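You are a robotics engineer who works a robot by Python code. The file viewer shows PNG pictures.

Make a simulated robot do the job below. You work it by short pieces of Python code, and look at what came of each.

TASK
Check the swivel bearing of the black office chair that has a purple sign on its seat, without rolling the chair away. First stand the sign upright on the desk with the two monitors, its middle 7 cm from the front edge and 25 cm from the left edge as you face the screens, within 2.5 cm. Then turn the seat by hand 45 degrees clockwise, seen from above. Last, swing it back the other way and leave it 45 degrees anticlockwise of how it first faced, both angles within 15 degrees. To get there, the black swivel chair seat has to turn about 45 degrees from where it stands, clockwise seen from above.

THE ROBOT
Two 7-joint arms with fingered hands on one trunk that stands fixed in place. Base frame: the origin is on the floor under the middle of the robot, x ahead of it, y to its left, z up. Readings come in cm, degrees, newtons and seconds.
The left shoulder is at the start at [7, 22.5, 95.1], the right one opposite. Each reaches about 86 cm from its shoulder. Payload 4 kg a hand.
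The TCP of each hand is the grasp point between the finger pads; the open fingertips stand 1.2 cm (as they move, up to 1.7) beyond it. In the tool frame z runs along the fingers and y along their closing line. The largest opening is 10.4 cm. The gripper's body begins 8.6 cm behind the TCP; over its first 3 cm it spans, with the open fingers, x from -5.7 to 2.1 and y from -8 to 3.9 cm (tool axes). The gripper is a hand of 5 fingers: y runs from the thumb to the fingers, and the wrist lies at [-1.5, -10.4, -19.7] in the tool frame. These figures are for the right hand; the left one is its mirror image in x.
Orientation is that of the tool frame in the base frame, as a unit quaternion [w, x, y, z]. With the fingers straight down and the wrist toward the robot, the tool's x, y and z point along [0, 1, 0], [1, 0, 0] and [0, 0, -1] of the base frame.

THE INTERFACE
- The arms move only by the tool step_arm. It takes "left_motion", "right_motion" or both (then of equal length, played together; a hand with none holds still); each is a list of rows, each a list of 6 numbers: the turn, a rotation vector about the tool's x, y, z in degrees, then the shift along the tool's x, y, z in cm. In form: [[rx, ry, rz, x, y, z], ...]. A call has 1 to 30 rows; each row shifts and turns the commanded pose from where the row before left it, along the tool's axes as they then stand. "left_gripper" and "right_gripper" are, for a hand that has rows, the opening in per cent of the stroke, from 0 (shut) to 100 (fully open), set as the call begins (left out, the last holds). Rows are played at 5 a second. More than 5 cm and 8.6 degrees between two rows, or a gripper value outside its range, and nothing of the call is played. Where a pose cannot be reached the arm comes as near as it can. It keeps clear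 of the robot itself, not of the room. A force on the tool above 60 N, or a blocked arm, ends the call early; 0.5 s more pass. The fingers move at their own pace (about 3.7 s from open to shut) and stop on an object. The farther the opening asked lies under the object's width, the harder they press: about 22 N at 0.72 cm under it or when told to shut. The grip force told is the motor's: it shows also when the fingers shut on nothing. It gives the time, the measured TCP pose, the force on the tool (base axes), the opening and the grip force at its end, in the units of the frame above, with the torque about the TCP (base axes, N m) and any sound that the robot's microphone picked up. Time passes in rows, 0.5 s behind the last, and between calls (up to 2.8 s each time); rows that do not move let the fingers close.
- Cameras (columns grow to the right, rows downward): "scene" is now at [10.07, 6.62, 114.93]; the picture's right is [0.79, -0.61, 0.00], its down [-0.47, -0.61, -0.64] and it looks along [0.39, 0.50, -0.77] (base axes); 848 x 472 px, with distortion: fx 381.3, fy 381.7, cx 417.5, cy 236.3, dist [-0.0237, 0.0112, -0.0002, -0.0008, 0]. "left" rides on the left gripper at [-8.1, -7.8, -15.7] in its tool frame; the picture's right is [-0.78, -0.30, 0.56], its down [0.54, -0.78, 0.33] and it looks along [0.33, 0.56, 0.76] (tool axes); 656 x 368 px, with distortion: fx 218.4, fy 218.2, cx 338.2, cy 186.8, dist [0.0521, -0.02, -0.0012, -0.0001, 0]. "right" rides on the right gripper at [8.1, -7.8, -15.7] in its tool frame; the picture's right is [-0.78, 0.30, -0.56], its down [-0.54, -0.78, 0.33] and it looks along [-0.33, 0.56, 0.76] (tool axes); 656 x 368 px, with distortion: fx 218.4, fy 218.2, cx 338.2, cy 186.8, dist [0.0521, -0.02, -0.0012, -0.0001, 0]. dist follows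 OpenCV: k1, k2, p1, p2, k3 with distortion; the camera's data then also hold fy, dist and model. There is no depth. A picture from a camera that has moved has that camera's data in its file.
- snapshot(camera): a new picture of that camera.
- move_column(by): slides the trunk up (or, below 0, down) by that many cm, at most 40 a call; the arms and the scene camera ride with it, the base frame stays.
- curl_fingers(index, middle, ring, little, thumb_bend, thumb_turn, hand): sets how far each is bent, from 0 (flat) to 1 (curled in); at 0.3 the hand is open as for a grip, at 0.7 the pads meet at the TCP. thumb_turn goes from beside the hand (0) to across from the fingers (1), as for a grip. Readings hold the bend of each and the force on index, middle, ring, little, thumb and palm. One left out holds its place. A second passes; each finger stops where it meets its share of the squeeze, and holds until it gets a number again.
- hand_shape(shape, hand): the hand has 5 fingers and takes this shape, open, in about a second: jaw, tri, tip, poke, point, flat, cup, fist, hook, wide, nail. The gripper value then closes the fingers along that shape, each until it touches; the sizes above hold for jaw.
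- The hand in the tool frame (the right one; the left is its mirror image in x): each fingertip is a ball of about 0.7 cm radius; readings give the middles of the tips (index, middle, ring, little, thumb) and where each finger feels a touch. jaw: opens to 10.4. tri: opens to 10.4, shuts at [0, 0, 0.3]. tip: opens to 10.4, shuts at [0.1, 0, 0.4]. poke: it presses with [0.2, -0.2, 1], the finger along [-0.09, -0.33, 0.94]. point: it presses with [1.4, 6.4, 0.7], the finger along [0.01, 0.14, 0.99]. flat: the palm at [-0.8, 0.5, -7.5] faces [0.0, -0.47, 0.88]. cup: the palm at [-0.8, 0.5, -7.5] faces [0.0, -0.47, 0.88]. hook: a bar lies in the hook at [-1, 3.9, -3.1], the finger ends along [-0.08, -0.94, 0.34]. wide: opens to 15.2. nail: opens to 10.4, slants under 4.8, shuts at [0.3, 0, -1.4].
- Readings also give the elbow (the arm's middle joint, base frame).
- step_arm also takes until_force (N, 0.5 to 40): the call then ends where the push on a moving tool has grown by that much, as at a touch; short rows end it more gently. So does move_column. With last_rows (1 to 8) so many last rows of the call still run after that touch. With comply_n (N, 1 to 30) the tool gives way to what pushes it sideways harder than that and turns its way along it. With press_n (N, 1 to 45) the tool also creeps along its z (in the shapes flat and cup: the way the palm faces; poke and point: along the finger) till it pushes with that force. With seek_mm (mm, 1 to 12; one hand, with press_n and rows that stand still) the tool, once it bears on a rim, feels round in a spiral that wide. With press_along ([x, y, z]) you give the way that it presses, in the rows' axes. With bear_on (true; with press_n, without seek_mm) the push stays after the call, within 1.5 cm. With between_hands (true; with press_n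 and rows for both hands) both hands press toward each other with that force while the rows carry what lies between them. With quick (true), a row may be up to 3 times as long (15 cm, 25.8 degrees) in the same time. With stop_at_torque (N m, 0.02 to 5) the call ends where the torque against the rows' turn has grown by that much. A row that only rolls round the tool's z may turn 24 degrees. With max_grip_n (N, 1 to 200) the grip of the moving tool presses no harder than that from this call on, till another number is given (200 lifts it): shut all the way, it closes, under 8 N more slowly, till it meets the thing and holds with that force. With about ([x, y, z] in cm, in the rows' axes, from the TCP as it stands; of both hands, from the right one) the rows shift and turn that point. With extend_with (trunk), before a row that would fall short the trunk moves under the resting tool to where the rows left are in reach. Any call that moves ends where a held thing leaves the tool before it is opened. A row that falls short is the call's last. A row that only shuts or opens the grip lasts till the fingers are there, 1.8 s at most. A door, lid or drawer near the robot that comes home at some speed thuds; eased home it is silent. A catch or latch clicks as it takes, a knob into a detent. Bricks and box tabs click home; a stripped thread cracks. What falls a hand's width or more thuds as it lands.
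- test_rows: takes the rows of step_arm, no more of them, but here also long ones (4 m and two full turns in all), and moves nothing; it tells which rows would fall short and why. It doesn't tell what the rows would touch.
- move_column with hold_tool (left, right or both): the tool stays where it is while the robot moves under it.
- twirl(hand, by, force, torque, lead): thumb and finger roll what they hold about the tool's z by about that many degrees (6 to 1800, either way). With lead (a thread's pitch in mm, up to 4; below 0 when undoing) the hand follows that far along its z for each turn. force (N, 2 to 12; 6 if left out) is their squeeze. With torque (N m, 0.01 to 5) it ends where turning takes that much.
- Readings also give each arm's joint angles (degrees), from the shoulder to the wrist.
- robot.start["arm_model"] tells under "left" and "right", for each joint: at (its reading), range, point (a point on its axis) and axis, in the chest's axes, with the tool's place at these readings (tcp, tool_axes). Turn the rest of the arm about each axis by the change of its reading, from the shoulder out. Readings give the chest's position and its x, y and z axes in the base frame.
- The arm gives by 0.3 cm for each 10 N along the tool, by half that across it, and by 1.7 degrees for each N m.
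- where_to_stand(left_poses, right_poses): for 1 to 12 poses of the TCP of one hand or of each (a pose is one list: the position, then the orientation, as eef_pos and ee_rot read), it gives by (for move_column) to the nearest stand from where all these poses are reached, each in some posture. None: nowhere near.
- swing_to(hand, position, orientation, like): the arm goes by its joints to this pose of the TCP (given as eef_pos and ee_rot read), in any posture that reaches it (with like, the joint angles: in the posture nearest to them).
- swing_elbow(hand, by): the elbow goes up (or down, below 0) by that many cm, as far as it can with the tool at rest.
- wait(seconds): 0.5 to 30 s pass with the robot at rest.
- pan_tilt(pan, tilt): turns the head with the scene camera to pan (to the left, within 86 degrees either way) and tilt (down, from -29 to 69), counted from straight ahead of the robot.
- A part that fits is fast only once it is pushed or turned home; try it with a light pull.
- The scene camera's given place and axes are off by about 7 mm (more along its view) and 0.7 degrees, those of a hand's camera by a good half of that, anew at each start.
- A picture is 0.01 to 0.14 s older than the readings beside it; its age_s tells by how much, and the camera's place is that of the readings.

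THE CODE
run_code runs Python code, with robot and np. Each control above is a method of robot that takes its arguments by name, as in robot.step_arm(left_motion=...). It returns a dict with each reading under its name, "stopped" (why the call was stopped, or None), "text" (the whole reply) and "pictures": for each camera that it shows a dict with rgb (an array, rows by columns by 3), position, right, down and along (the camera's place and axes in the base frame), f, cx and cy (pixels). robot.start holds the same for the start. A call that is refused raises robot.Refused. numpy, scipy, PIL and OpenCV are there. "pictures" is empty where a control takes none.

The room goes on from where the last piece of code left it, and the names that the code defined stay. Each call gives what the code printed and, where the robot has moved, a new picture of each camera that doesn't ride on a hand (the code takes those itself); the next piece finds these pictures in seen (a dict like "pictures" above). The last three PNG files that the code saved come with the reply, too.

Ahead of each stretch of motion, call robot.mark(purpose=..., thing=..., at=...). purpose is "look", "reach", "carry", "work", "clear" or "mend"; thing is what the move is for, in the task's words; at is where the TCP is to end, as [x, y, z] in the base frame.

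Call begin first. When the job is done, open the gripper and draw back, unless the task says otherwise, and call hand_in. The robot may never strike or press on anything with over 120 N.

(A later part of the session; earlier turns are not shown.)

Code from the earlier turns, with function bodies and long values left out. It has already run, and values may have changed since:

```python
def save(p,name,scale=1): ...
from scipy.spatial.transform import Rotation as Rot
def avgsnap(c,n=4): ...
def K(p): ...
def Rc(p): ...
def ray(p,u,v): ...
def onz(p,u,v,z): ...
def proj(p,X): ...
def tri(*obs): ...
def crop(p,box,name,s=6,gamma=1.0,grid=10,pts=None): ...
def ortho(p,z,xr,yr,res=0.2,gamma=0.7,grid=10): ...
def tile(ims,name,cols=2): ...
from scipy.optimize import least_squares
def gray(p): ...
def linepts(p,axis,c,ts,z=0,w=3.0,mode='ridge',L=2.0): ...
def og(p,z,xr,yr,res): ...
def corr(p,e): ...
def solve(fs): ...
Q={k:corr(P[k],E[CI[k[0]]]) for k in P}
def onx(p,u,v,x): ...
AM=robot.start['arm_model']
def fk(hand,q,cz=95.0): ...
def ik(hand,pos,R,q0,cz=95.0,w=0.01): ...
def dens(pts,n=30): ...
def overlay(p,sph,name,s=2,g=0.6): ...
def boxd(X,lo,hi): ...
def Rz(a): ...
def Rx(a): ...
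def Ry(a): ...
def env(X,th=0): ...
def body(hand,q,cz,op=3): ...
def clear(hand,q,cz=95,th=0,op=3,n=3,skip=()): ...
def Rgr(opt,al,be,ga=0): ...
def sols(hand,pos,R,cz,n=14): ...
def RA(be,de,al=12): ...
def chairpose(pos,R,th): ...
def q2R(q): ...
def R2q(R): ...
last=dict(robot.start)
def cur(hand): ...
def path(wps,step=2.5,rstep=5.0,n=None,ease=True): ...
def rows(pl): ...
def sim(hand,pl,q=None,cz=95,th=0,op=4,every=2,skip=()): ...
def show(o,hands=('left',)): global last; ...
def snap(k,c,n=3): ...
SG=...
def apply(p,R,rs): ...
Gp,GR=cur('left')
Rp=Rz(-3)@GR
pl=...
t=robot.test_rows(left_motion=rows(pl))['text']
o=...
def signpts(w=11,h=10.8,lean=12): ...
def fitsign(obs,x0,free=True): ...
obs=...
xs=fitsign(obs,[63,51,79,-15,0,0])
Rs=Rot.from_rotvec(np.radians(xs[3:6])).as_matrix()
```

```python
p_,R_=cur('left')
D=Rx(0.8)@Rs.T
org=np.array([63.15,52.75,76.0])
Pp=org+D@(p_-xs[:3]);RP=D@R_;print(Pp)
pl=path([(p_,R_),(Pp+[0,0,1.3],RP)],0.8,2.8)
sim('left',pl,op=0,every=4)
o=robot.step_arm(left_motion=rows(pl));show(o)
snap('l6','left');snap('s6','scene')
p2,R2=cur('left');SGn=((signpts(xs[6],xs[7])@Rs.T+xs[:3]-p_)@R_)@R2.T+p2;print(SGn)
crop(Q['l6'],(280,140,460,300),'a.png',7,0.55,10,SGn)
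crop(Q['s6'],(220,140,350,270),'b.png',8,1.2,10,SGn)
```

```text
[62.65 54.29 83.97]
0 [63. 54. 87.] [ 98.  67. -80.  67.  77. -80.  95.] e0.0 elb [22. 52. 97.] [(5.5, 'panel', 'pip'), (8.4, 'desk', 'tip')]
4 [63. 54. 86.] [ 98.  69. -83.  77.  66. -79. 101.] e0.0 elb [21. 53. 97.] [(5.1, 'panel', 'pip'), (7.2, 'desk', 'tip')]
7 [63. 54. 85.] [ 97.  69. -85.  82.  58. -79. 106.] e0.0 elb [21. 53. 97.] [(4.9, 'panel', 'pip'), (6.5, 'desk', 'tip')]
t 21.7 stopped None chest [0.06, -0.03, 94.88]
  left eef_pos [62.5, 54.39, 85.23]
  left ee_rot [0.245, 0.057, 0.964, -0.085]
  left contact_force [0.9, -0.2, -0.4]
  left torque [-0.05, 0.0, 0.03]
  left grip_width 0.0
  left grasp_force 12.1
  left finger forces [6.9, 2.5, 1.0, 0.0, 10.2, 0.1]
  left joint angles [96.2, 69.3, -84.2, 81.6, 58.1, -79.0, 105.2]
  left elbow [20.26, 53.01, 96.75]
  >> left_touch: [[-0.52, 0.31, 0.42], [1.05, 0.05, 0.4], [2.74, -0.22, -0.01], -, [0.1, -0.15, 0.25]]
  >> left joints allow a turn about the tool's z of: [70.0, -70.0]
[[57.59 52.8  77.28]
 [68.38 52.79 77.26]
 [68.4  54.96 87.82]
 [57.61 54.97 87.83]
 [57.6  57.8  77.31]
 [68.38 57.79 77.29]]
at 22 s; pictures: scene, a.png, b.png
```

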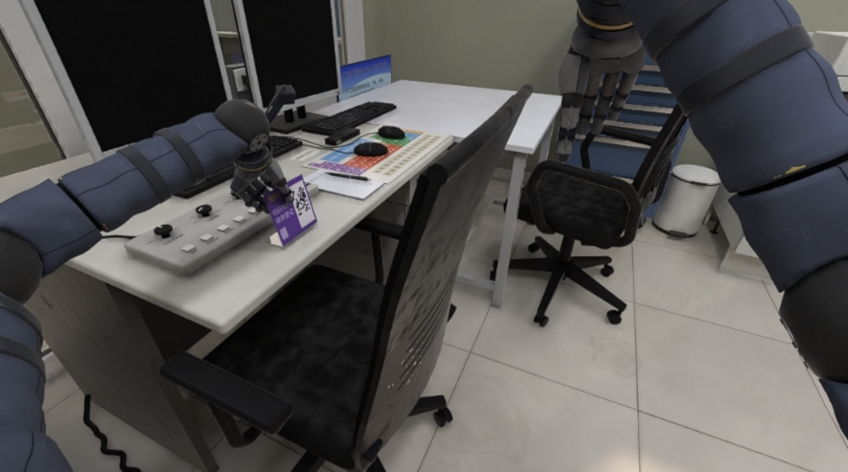

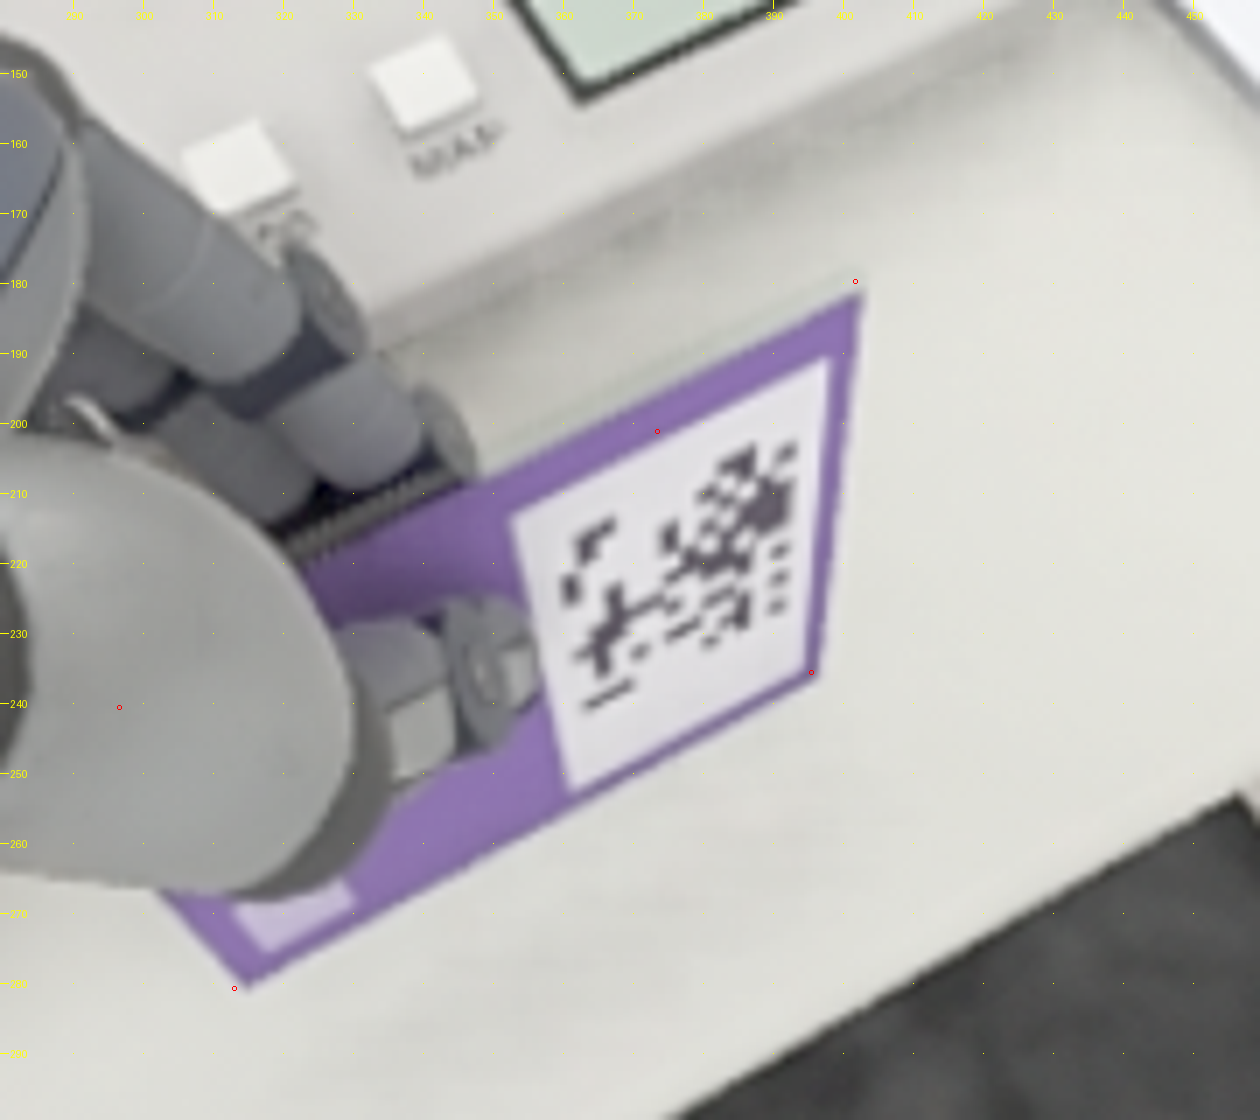

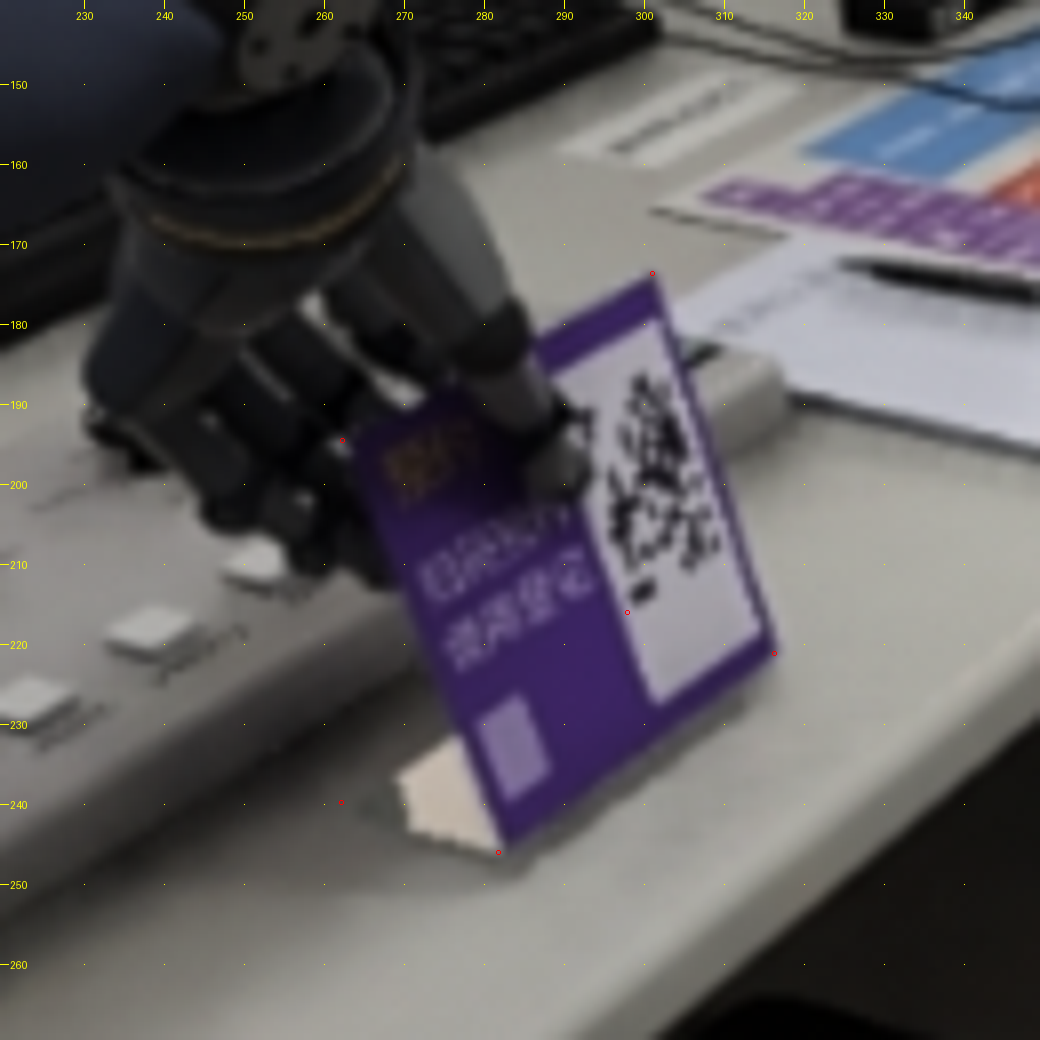

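```python
p_,R_=cur('left')
o=robot.step_arm(left_motion=[np.r_[0,0,0,R_.T@[0,0,-0.15]].tolist()]*14,until_force=2.0);show(o)
snap('l7','left');snap('s7','scene')
SGn=SGn+cur('left')[0]-p_;print(SGn)
crop(Q['l7'],(280,140,460,300),'a.png',5,0.55,10,SGn)
crop(Q['s7'],(220,140,350,270),'b.png',8,1.2,10,SGn)
```

```text
t 23.6 stopped stopped in row 7 (left hand): the force on the tool changed by as much as was asked; the commanded pose now lies on the row's line, as far along as the tool got chest [-0.0, 0.08, 94.97]
  left eef_pos [62.42, 54.1, 84.41]
  left ee_rot [0.244, 0.057, 0.964, -0.085]
  left contact_force [-0.2, 0.6, 0.4]
  left torque [0.02, -0.01, -0.01]
  left grip_width 0.0
  left grasp_force 11.9
  left finger forces [7.4, 2.3, 1.4, 0.1, 11.2, 0.0]
  left joint angles [96.2, 69.7, -86.0, 82.5, 58.2, -77.8, 106.5]
  left elbow [20.16, 52.97, 96.49]
  >> left_touch: [[-0.65, 0.18, 0.35], [0.94, 0.05, 0.22], [2.71, -0.17, 0.05], -, [-0.01, -0.19, 0.28]]
  >> left joints allow a turn about the tool's z of: [70.0, -80.0]
  >> stopped in row 7 (left hand): the force on the tool changed by as much as was asked; the commanded pose now lies on the row's line, as far along as the tool got
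[[57.51 52.51 76.46]
 [68.3  52.5  76.44]
 [68.32 54.67 87.  ]
 [57.53 54.68 87.01]
 [57.52 57.51 76.49]
 [68.3  57.5  76.47]]
at 24 s; pictures: scene, a.png, b.png
```

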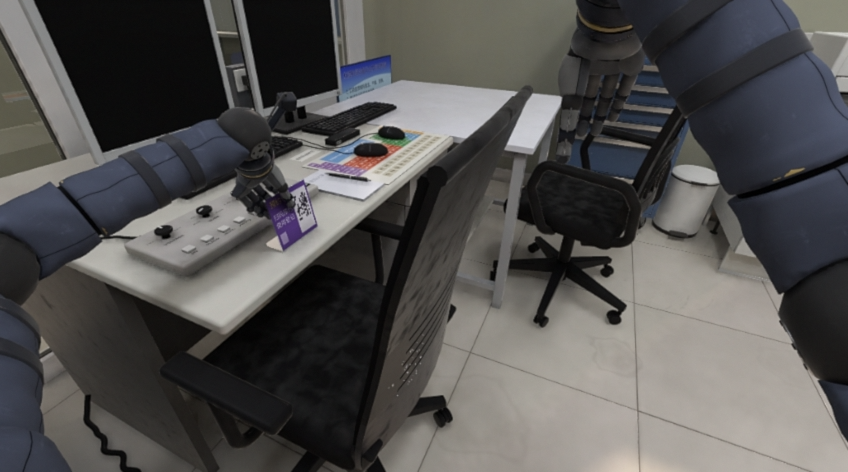

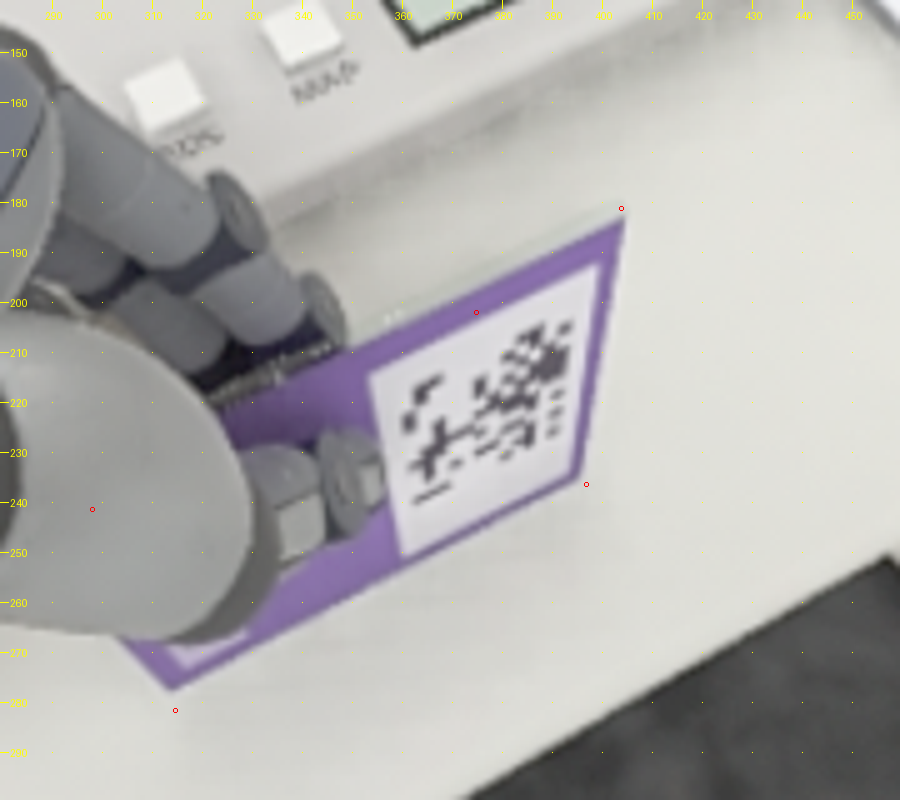

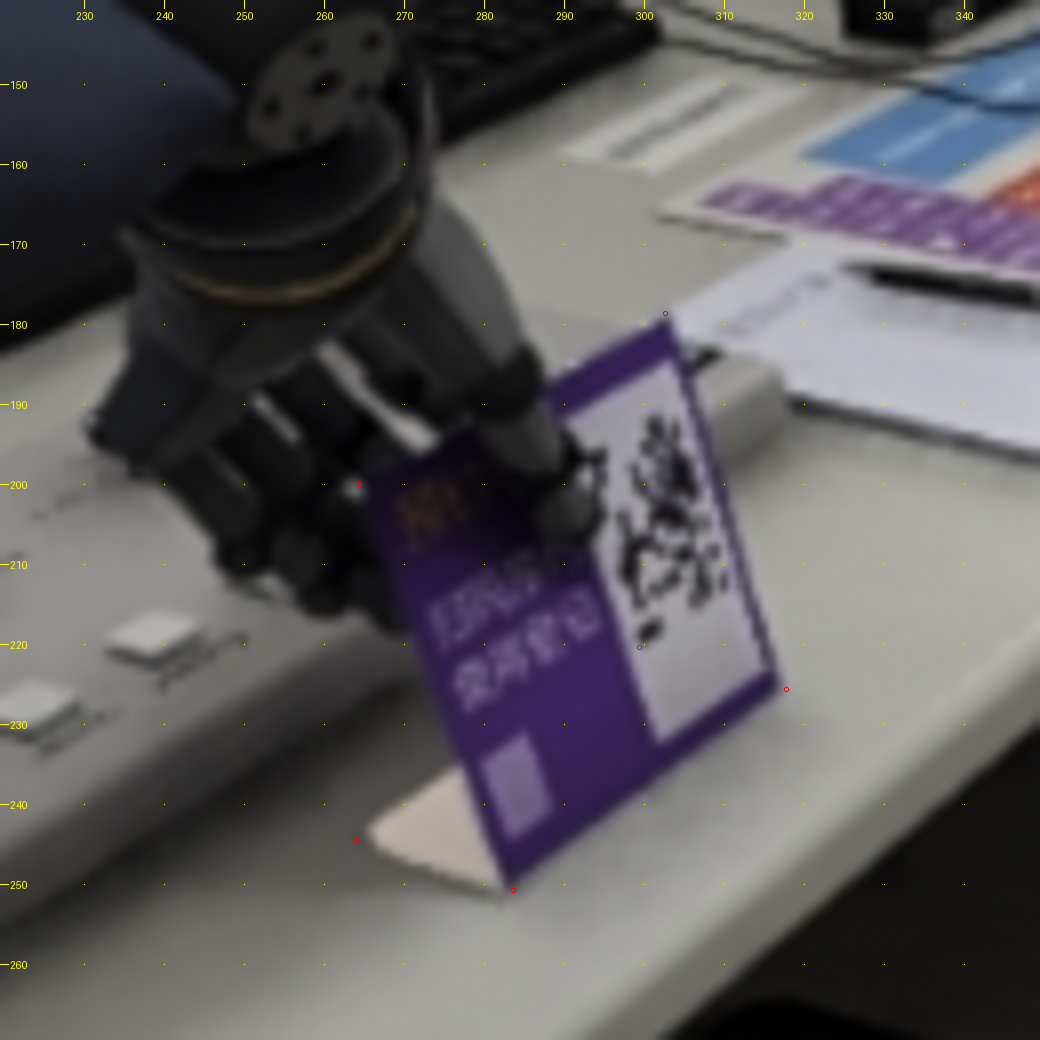

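```python
lo,hi=np.array(AM['left']['range']).T
def selfclear(q,cz):
    S=[s_ for s_ in body('left',q,cz) if s_[0]!='up'];X=np.array([s_[1] for s_ in S]);rr=np.array([s_[2] for s_ in S])
    d=np.minimum(boxd(X,(-10,-11,cz+10),(16,11,cz+32)),boxd(X,(-14,-20,0),(15,20,cz+8)))-rr
    return round(float(d.min()),1)
qn=np.array(last['left_joint angles'])
res_=[]
for cz in (95,110):
  for opt,be,de in [('A',45,10),('A',60,10),('A',75,10),('B',35,0),('B',45,0),('B',60,0),('B',45,10)]:
    pos=np.array([45,17,101.5]);R=Rgr(opt,-19,be)@Rx(de)
    out=[]
    for th in (-45,0,39):
        p_,R_=chairpose(pos,R,th);ss=sols('left',p_,R_,cz,7)
        ss=[q for q in ss if q[5]<0 and clear('left',q,cz,th,skip=('tip','th','pip'))[0][0]>2 and selfclear(q,cz)>2]
        ss.sort(key=lambda q:-min((q-lo).min(),(hi-q).min()))
        out.append((ss[0].round(0).astype(int).tolist(),fk('left',ss[0],cz)[2][3].round(0).astype(int).tolist()) if ss else None)
    print(cz,opt,be,de,out)
```

```text
95 A 45 10 [None, None, None]
95 A 60 10 [([153, 1, 76, 136, -98, -113, -82], [22, 25, 125]), None, ([113, -18, -129, 27, 67, -113, 154], [36, 11, 106])]
95 A 75 10 [([127, 143, -75, 135, 124, -56, 47], [-13, 44, 80]), None, None]
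95 B 35 0 [None, None, None]
95 B 45 0 [([61, 119, -29, 107, 159, -102, -140], [-5, 52, 104]), ([131, 57, -86, 121, 104, -74, -41], [22, 49, 108]), ([90, 1, -32, 61, 21, -103, -47], [40, 22, 97])]
95 B 60 0 [None, None, None]
95 B 45 10 [([158, -7, 93, 113, -141, -113, 114], [19, 21, 126]), ([-24, 132, 65, 123, 107, -65, -36], [17, 46, 116]), ([125, 5, -114, 51, 92, -77, -26], [34, 23, 113])]
110 A 45 10 [None, None, None]
110 A 60 10 [([5, 19, 90, 142, 91, -113, 39], [10, 35, 80]), None, None]
110 A 75 10 [([4, 12, 91, 136, 99, -105, 35], [9, 31, 78]), None, ([63, -14, -44, 49, -58, -113, 142], [36, 13, 97])]
110 B 35 0 [None, None, None]
110 B 45 0 [([-33, 60, 76, 121, 131, -113, -127], [-1, 52, 98]), ([135, 61, -118, 138, 82, -51, -29], [20, 51, 122]), ([108, 20, -102, 76, 69, -68, -11], [37, 32, 119])]
110 B 60 0 [None, None, None]
110 B 45 10 [([-42, 56, 85, 128, 128, -105, -129], [-4, 51, 97]), ([72, 46, -48, 139, 64, -100, -30], [30, 45, 104]), ([85, 10, -64, 68, 35, -95, -25], [40, 27, 108])]
at 24 s; pictures: none, as the robot has not moved
```

```python
def ike(pos,R,q0,cz,el):
    def f(q):
        p,Rq,pts,_=fk('left',q,cz)
        return np.r_[p-pos,np.degrees(Rot.from_matrix(Rq@R.T).as_rotvec())*0.5,(pts[3]-el)*0.02,(q-q0)*0.001]
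    S=least_squares(f,np.clip(q0,lo+2.1,hi-2.1),bounds=(lo+2,hi-2));return S.x,np.linalg.norm(S.fun[:6])
ths=np.r_[np.arange(0,-46,-5),np.arange(-40,41,5)]
for cz,be,de in [(125,22,0),(130,22,0),(120,25,0),(125,15,-8)]:
    pos=np.array([45.5,16.6,102.5]);R=Rgr('B',-19,be)@Rx(de)
    q,e=ike(pos,R,np.array([90,55,-80,115,70,-80,-30.]),cz,np.array([24,50,cz-3]))
    print('---',cz,be,de,e,'wrist',fk('left',q,cz)[2][5])
    sim('left',[chairpose(pos,R,t) for t in ths],q,cz,ths,2,3,('tip','th','pip'))
```

```text
--- 125 22 0 0.0017745387798483187 wrist [ 39.5   20.33 123.73]
0 [ 46.  17. 102.] [ 81.  56. -82. 126.  76. -69. -29.] e0.0 elb [ 27.  49. 122.] [(1.2, 'back', 'kn'), (39.1, 'ltable', 'elb')]
3 [ 37.  23. 102.] [ 79.  77. -81. 139.  87. -64. -53.] e0.0 elb [ 16.  54. 123.] [(1.2, 'back', 'kn'), (40.1, 'ltable', 'elb')]
6 [ 31.  30. 102.] [ 78. 100. -82. 141. 105. -65. -94.] e0.0 elb [  3.  55. 126.] [(1.2, 'back', 'kn'), (36.7, 'ltable', 'kn')]
9 [ 27.  40. 102.] [  80.  114.  -85.  131.  116.  -78. -133.] e0.0 elb [ -4.  54. 127.] [(1.2, 'back', 'kn'), (31.0, 'ltable', 'kn')]
12 [ 31.  30. 102.] [ 79. 100. -83. 141. 105. -65. -94.] e0.0 elb [  3.  55. 126.] [(1.2, 'back', 'kn'), (36.7, 'ltable', 'kn')]
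15 [ 37.  23. 102.] [ 80.  77. -83. 139.  87. -64. -53.] e0.0 elb [ 16.  54. 124.] [(1.2, 'back', 'kn'), (40.4, 'ltable', 'elb')]
18 [ 46.  17. 102.] [ 82.  56. -83. 126.  76. -68. -29.] e0.0 elb [ 27.  49. 122.] [(1.2, 'back', 'kn'), (39.6, 'ltable', 'elb')]
21 [ 55.  13. 102.] [ 84.  40. -84. 106.  71. -71. -18.] e0.0 elb [ 33.  42. 122.] [(1.2, 'back', 'kn'), (40.8, 'panel', 'elb')]
24 [ 65.  12. 102.] [ 85.  26. -84.  80.  69. -71. -15.] e0.0 elb [ 37.  35. 123.] [(1.2, 'back', 'kn'), (42.2, 'desk', 'elb')]
26 [ 71.  12. 102.] [ 86.  16. -84.  56.  70. -70. -18.] e0.0 elb [ 39.  30. 123.] [(1.2, 'back', 'kn'), (44.4, 'desk', 'elb')]
--- 130 22 0 0.0017687781278389676 wrist [ 39.5   20.33 123.73]
0 [ 46.  17. 102.] [ 80.  56. -91. 125.  69. -62. -28.] e0.0 elb [ 27.  49. 126.] [(1.2, 'back', 'kn'), (43.4, 'ltable', 'elb')]
3 [ 37.  23. 102.] [ 78.  76. -92. 138.  78. -57. -53.] e0.0 elb [ 17.  54. 128.] [(1.2, 'back', 'kn'), (40.9, 'desk', 'kn')]
6 [ 31.  30. 102.] [ 77.  98. -94. 139.  96. -57. -95.] e0.0 elb [  4.  56. 131.] [(1.2, 'back', 'kn'), (36.7, 'ltable', 'kn')]
9 [ 27.  40. 102.] [  78.  112.  -95.  129.  110.  -70. -136.] e0.0 elb [ -3.  54. 132.] [(1.2, 'back', 'kn'), (31.0, 'ltable', 'kn')]
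12 [ 31.  30. 102.] [ 78.  98. -95. 139.  97. -58. -95.] e0.0 elb [  4.  55. 130.] [(1.2, 'back', 'kn'), (36.7, 'ltable', 'kn')]
15 [ 37.  23. 102.] [ 79.  76. -93. 138.  78. -56. -53.] e0.0 elb [ 17.  54. 128.] [(1.2, 'back', 'kn'), (40.9, 'desk', 'kn')]
18 [ 46.  17. 102.] [ 80.  56. -91. 125.  69. -61. -28.] e0.0 elb [ 27.  49. 126.] [(1.2, 'back', 'kn'), (43.5, 'ltable', 'elb')]
21 [ 55.  13. 102.] [ 81.  40. -90. 105.  67. -65. -16.] e0.0 elb [ 33.  42. 126.] [(1.2, 'back', 'kn'), (44.0, 'panel', 'elb')]
24 [ 65.  12. 102.] [ 82.  26. -89.  78.  67. -65. -14.] e0.0 elb [ 37.  35. 126.] [(1.2, 'back', 'kn'), (45.5, 'desk', 'elb')]
26 [ 71.  12. 102.] [ 83.  15. -87.  54.  69. -64. -18.] e0.0 elb [ 39.  29. 126.] [(1.2, 'back', 'kn'), (47.3, 'desk', 'elb')]
--- 120 25 0 0.0018785707096885232 wrist [ 38.52  20.45 123.41]
0 [ 46.  17. 102.] [ 81.  56. -73. 128.  79. -75. -30.] e0.0 elb [ 27.  49. 118.] [(1.1, 'back', 'kn'), (34.7, 'ltable', 'elb')]
3 [ 37.  23. 102.] [ 79.  78. -70. 140.  94. -70. -54.] e0.0 elb [ 16.  54. 119.] [(1.1, 'back', 'kn'), (35.7, 'ltable', 'elb')]
6 [ 31.  30. 102.] [ 79. 103. -72. 141. 114. -70. -96.] e0.0 elb [  2.  55. 122.] [(1.1, 'back', 'kn'), (36.4, 'ltable', 'kn')]
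9 [ 27.  40. 102.] [  82.  116.  -77.  130.  124.  -84. -133.] e0.0 elb [ -5.  53. 122.] [(1.1, 'back', 'kn'), (30.7, 'ltable', 'kn')]
12 [ 31.  30. 102.] [ 81. 102. -73. 141. 114. -70. -96.] e0.0 elb [  2.  55. 121.] [(1.1, 'back', 'kn'), (36.4, 'ltable', 'kn')]
15 [ 37.  23. 102.] [ 82.  78. -73. 140.  95. -69. -54.] e0.0 elb [ 16.  54. 119.] [(1.1, 'back', 'kn'), (36.1, 'ltable', 'elb')]
18 [ 46.  17. 102.] [ 84.  56. -76. 128.  80. -74. -30.] e0.0 elb [ 27.  49. 119.] [(1.1, 'back', 'kn'), (35.6, 'ltable', 'elb')]
21 [ 55.  13. 102.] [ 86.  40. -79. 108.  72. -76. -19.] e0.0 elb [ 33.  42. 119.] [(1.1, 'back', 'kn'), (37.3, 'desk', 'elb')]
24 [ 65.  12. 102.] [ 88.  26. -81.  82.  69. -76. -16.] e0.0 elb [ 37.  36. 119.] [(1.1, 'back', 'kn'), (39.0, 'desk', 'elb')]
26 [ 71.  12. 102.] [ 89.  16. -81.  58.  68. -74. -19.] e0.0 elb [ 39.  30. 120.] [(1.1, 'back', 'kn'), (41.4, 'desk', 'elb')]
--- 125 15 -8 0.0009458421636758758 wrist [ 42.27  23.16 123.65]
0 [ 46.  17. 102.] [ 80.  58. -80. 120.  89. -65. -37.] e0.0 elb [ 26.  50. 122.] [(1.5, 'back', 'kn'), (38.9, 'ltable', 'elb')]
3 [ 37.  23. 102.] [ 77.  76. -79. 131. 101. -66. -61.] e0.0 elb [ 17.  54. 123.] [(1.5, 'back', 'kn'), (39.9, 'ltable', 'elb')]
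6 [ 31.  30. 102.] [ 76.  94. -80. 133. 114. -72. -94.] e0.0 elb [  6.  56. 126.] [(1.5, 'back', 'kn'), (37.4, 'desk', 'kn')]
9 [ 27.  40. 102.] [  76.  106.  -82.  125.  119.  -86. -127.] e0.0 elb [ -0.  55. 127.] [(1.5, 'back', 'kn'), (31.9, 'ltable', 'kn')]
12 [ 31.  30. 102.] [ 77.  95. -80. 133. 114. -73. -94.] e0.0 elb [  6.  56. 125.] [(1.5, 'back', 'kn'), (37.4, 'desk', 'kn')]
15 [ 37.  23. 102.] [ 78.  76. -80. 131. 101. -65. -61.] e0.0 elb [ 17.  54. 123.] [(1.5, 'back', 'kn'), (40.1, 'ltable', 'elb')]
18 [ 46.  17. 102.] [ 81.  58. -82. 120.  89. -64. -37.] e0.0 elb [ 26.  50. 122.] [(1.5, 'back', 'kn'), (39.2, 'ltable', 'elb')]
21 [ 55.  13. 102.] [ 83.  43. -83. 103.  82. -65. -24.] e0.0 elb [ 32.  44. 122.] [(1.5, 'back', 'kn'), (40.3, 'panel', 'elb')]
24 [ 65.  12. 102.] [ 84.  30. -83.  79.  79. -64. -19.] e0.0 elb [ 36.  37. 122.] [(1.5, 'back', 'kn'), (41.6, 'desk', 'elb')]
26 [ 71.  12. 102.] [ 85.  20. -83.  57.  79. -64. -21.] e0.0 elb [ 39.  32. 123.] [(1.5, 'back', 'kn'), (43.4, 'desk', 'elb')]
at 24 s; pictures: none, as the robot has not moved
```

```python
robot.mark(purpose="clear",thing="purple sign",at=[62.4,54.1,116.4])
o=robot.step_arm(left_motion=[[0]*6],left_gripper=58,max_grip_n=200);show(o)
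if o['left_grip_width']>3.5:
    o=robot.move_column(by=32);show(o,('left','right'))
    robot.mark(purpose="look",thing="black office chair",at=last['left_eef_pos'])
    o=robot.pan_tilt(pan=35,tilt=58);last={**last,**o}
    snap('l8','left');snap('s8','scene');snap('r8','right')
    crop(Q['l8'],(0,0,656,368),'a.png',2,0.6,40,SGn)
    crop(Q['s8'],(0,0,848,472),'b.png',2,0.6,40,SGn)
    crop(Q['r8'],(0,0,656,368),'c.png',2,0.6,40,SGn)
```

```text
t 25.2 stopped None chest [0.02, 0.08, 94.97]
  left eef_pos [62.44, 54.11, 84.4]
  left ee_rot [0.245, 0.057, 0.964, -0.085]
  left contact_force [-0.1, -0.7, 0.1]
  left torque [0.04, 0.0, -0.01]
  left grip_width 5.97
  left grasp_force 0.0
  left finger forces [0.0, 0.0, 0.1, 0.0, 0.0, 0.1]
  left joint angles [96.2, 69.8, -86.0, 82.5, 58.1, -77.7, 106.5]
  left elbow [20.16, 52.97, 96.49]
  >> left_mean force: [0.04, -0.03, 0.02]
  >> right_mean force: [-0.16, 0.18, -0.11]
  >> left joints allow a turn about the tool's z of: [70.0, -80.0]
t 29.7 stopped None chest [-0.01, 0.1, 127.07]
  left eef_pos [62.5, 54.24, 116.25]
  left ee_rot [0.245, 0.057, 0.964, -0.085]
  left contact_force [-0.3, -0.1, -0.8]
  left torque [-0.02, -0.01, -0.01]
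  left grip_width 5.96
  left grasp_force 0.1
  left finger forces [0.1, 0.1, 0.1, 0.0, 0.0, 0.0]
  left joint angles [95.7, 69.7, -85.5, 82.6, 58.0, -77.7, 106.6]
  left elbow [19.93, 52.85, 128.6]
  right eef_pos [60.72, 5.79, 136.41]
  right ee_rot [-0.001, 0.707, 0.707, -0.001]
  right contact_force [0.1, 0.0, 0.0]
  right torque [-0.02, 0.07, 0.0]
  right grip_width 10.37
  right grasp_force 0.0
  right finger forces [0.0, 0.1, 0.0, 0.1, 0.0, 0.0]
  right joint angles [101.3, -10.8, -40.8, 55.2, 34.5, -111.2, 42.8]
  right elbow [38.17, -14.64, 134.61]
at 31 s; pictures: scene, a.png, b.png, c.png
```

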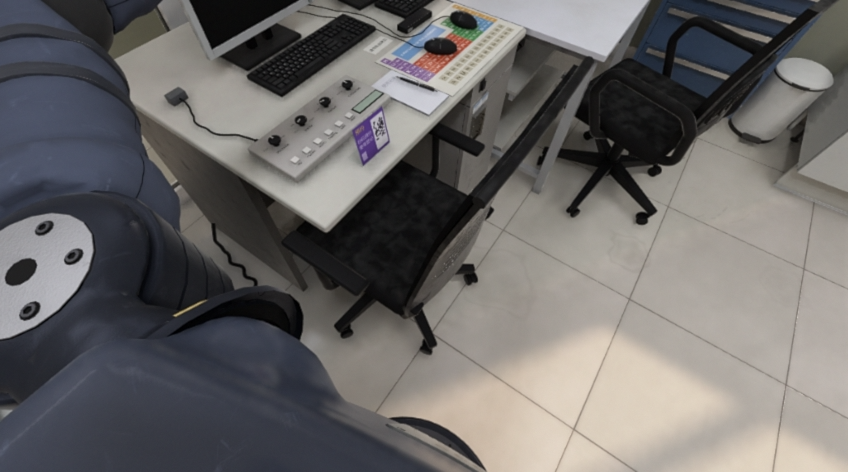

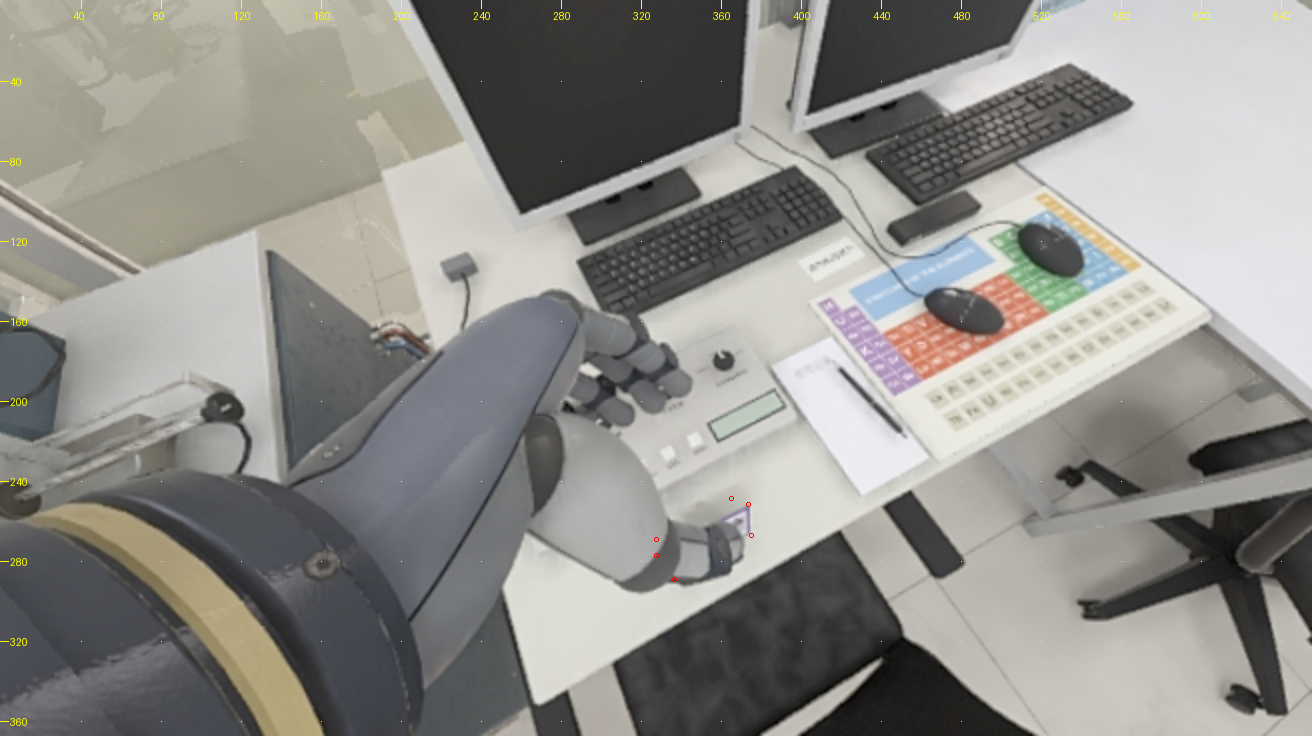

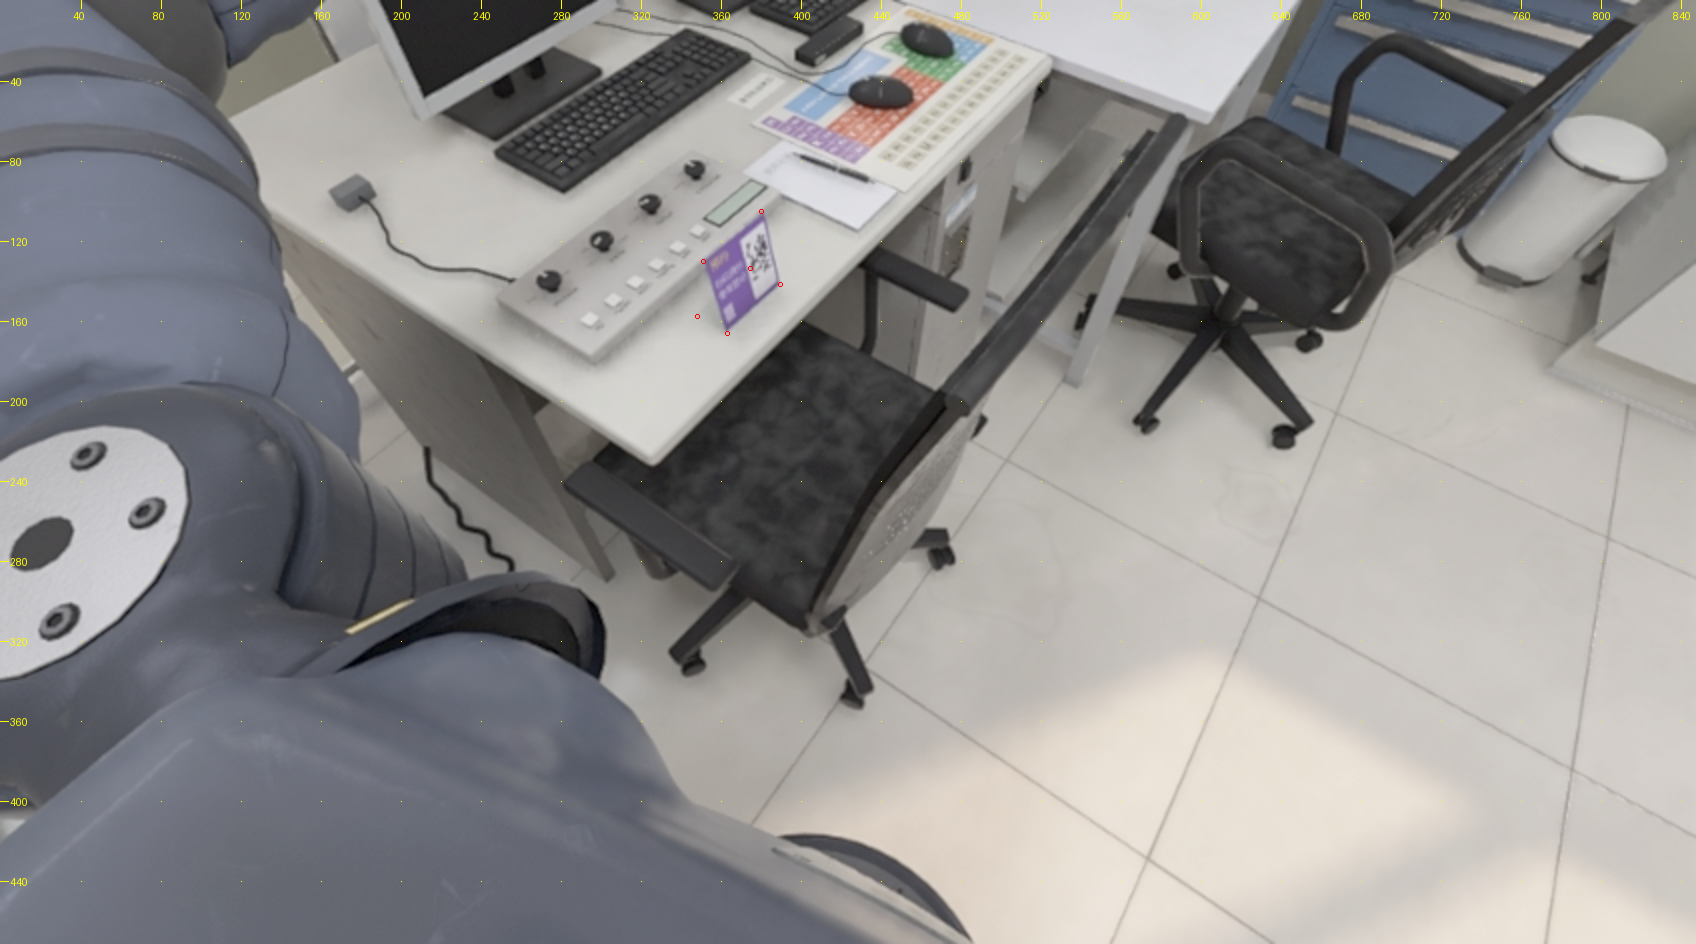

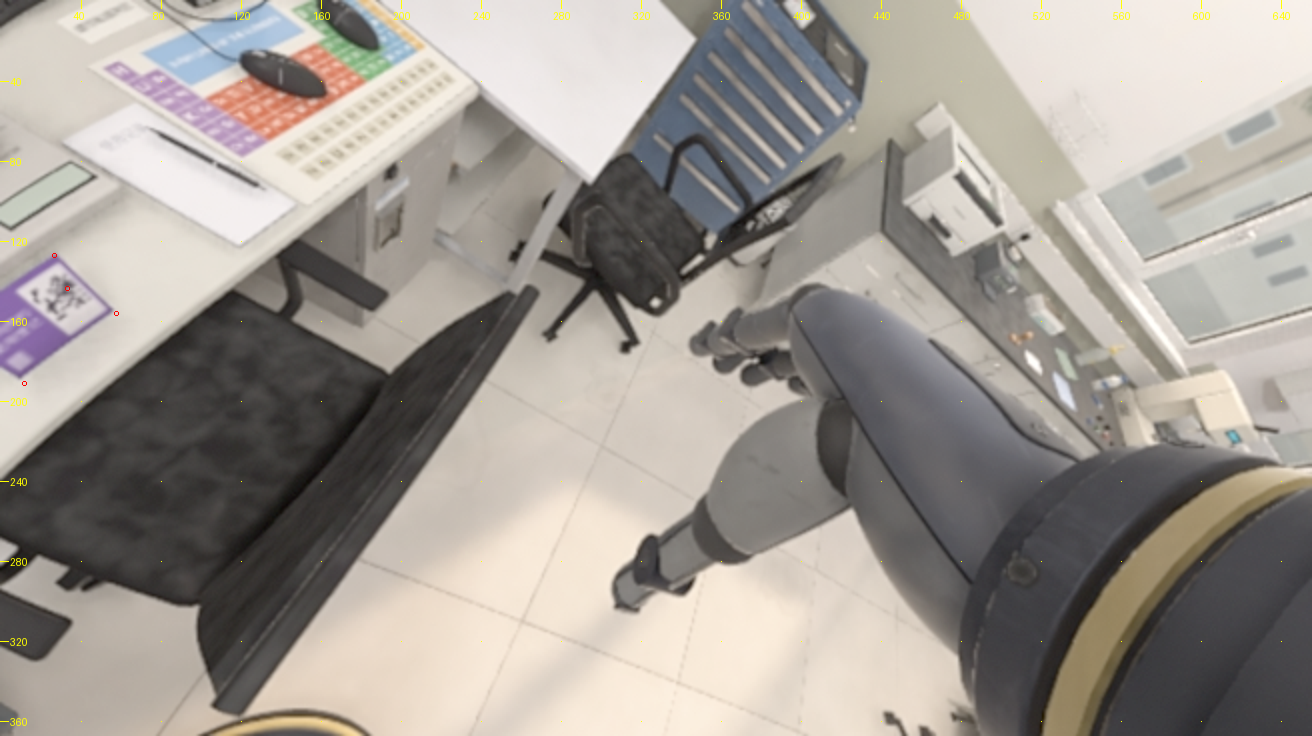

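```python
tile([ortho(Q[k],76.3,(30,80),(40,65),0.06,1.3,5) for k in ['s8','l8','r8']]+[ortho(Q['r8'],105,(35,95),(5,30),0.072,0.6,5)],'a.png')
tile([ortho(Q[k],8,(25,100),(10,65),0.09,0.55,5) for k in ['s0','s8']]+[ortho(Q['s8'],105,(35,95),(5,30),0.072,0.6,5),ortho(Q['r8'],49,(25,100),(10,65),0.09,0.55,5)],'b.png')
crop(Q['s8'],(320,180,500,370),'c.png',7,0.5,10)
```

```text
at 31 s; pictures: a.png, b.png, c.png
```

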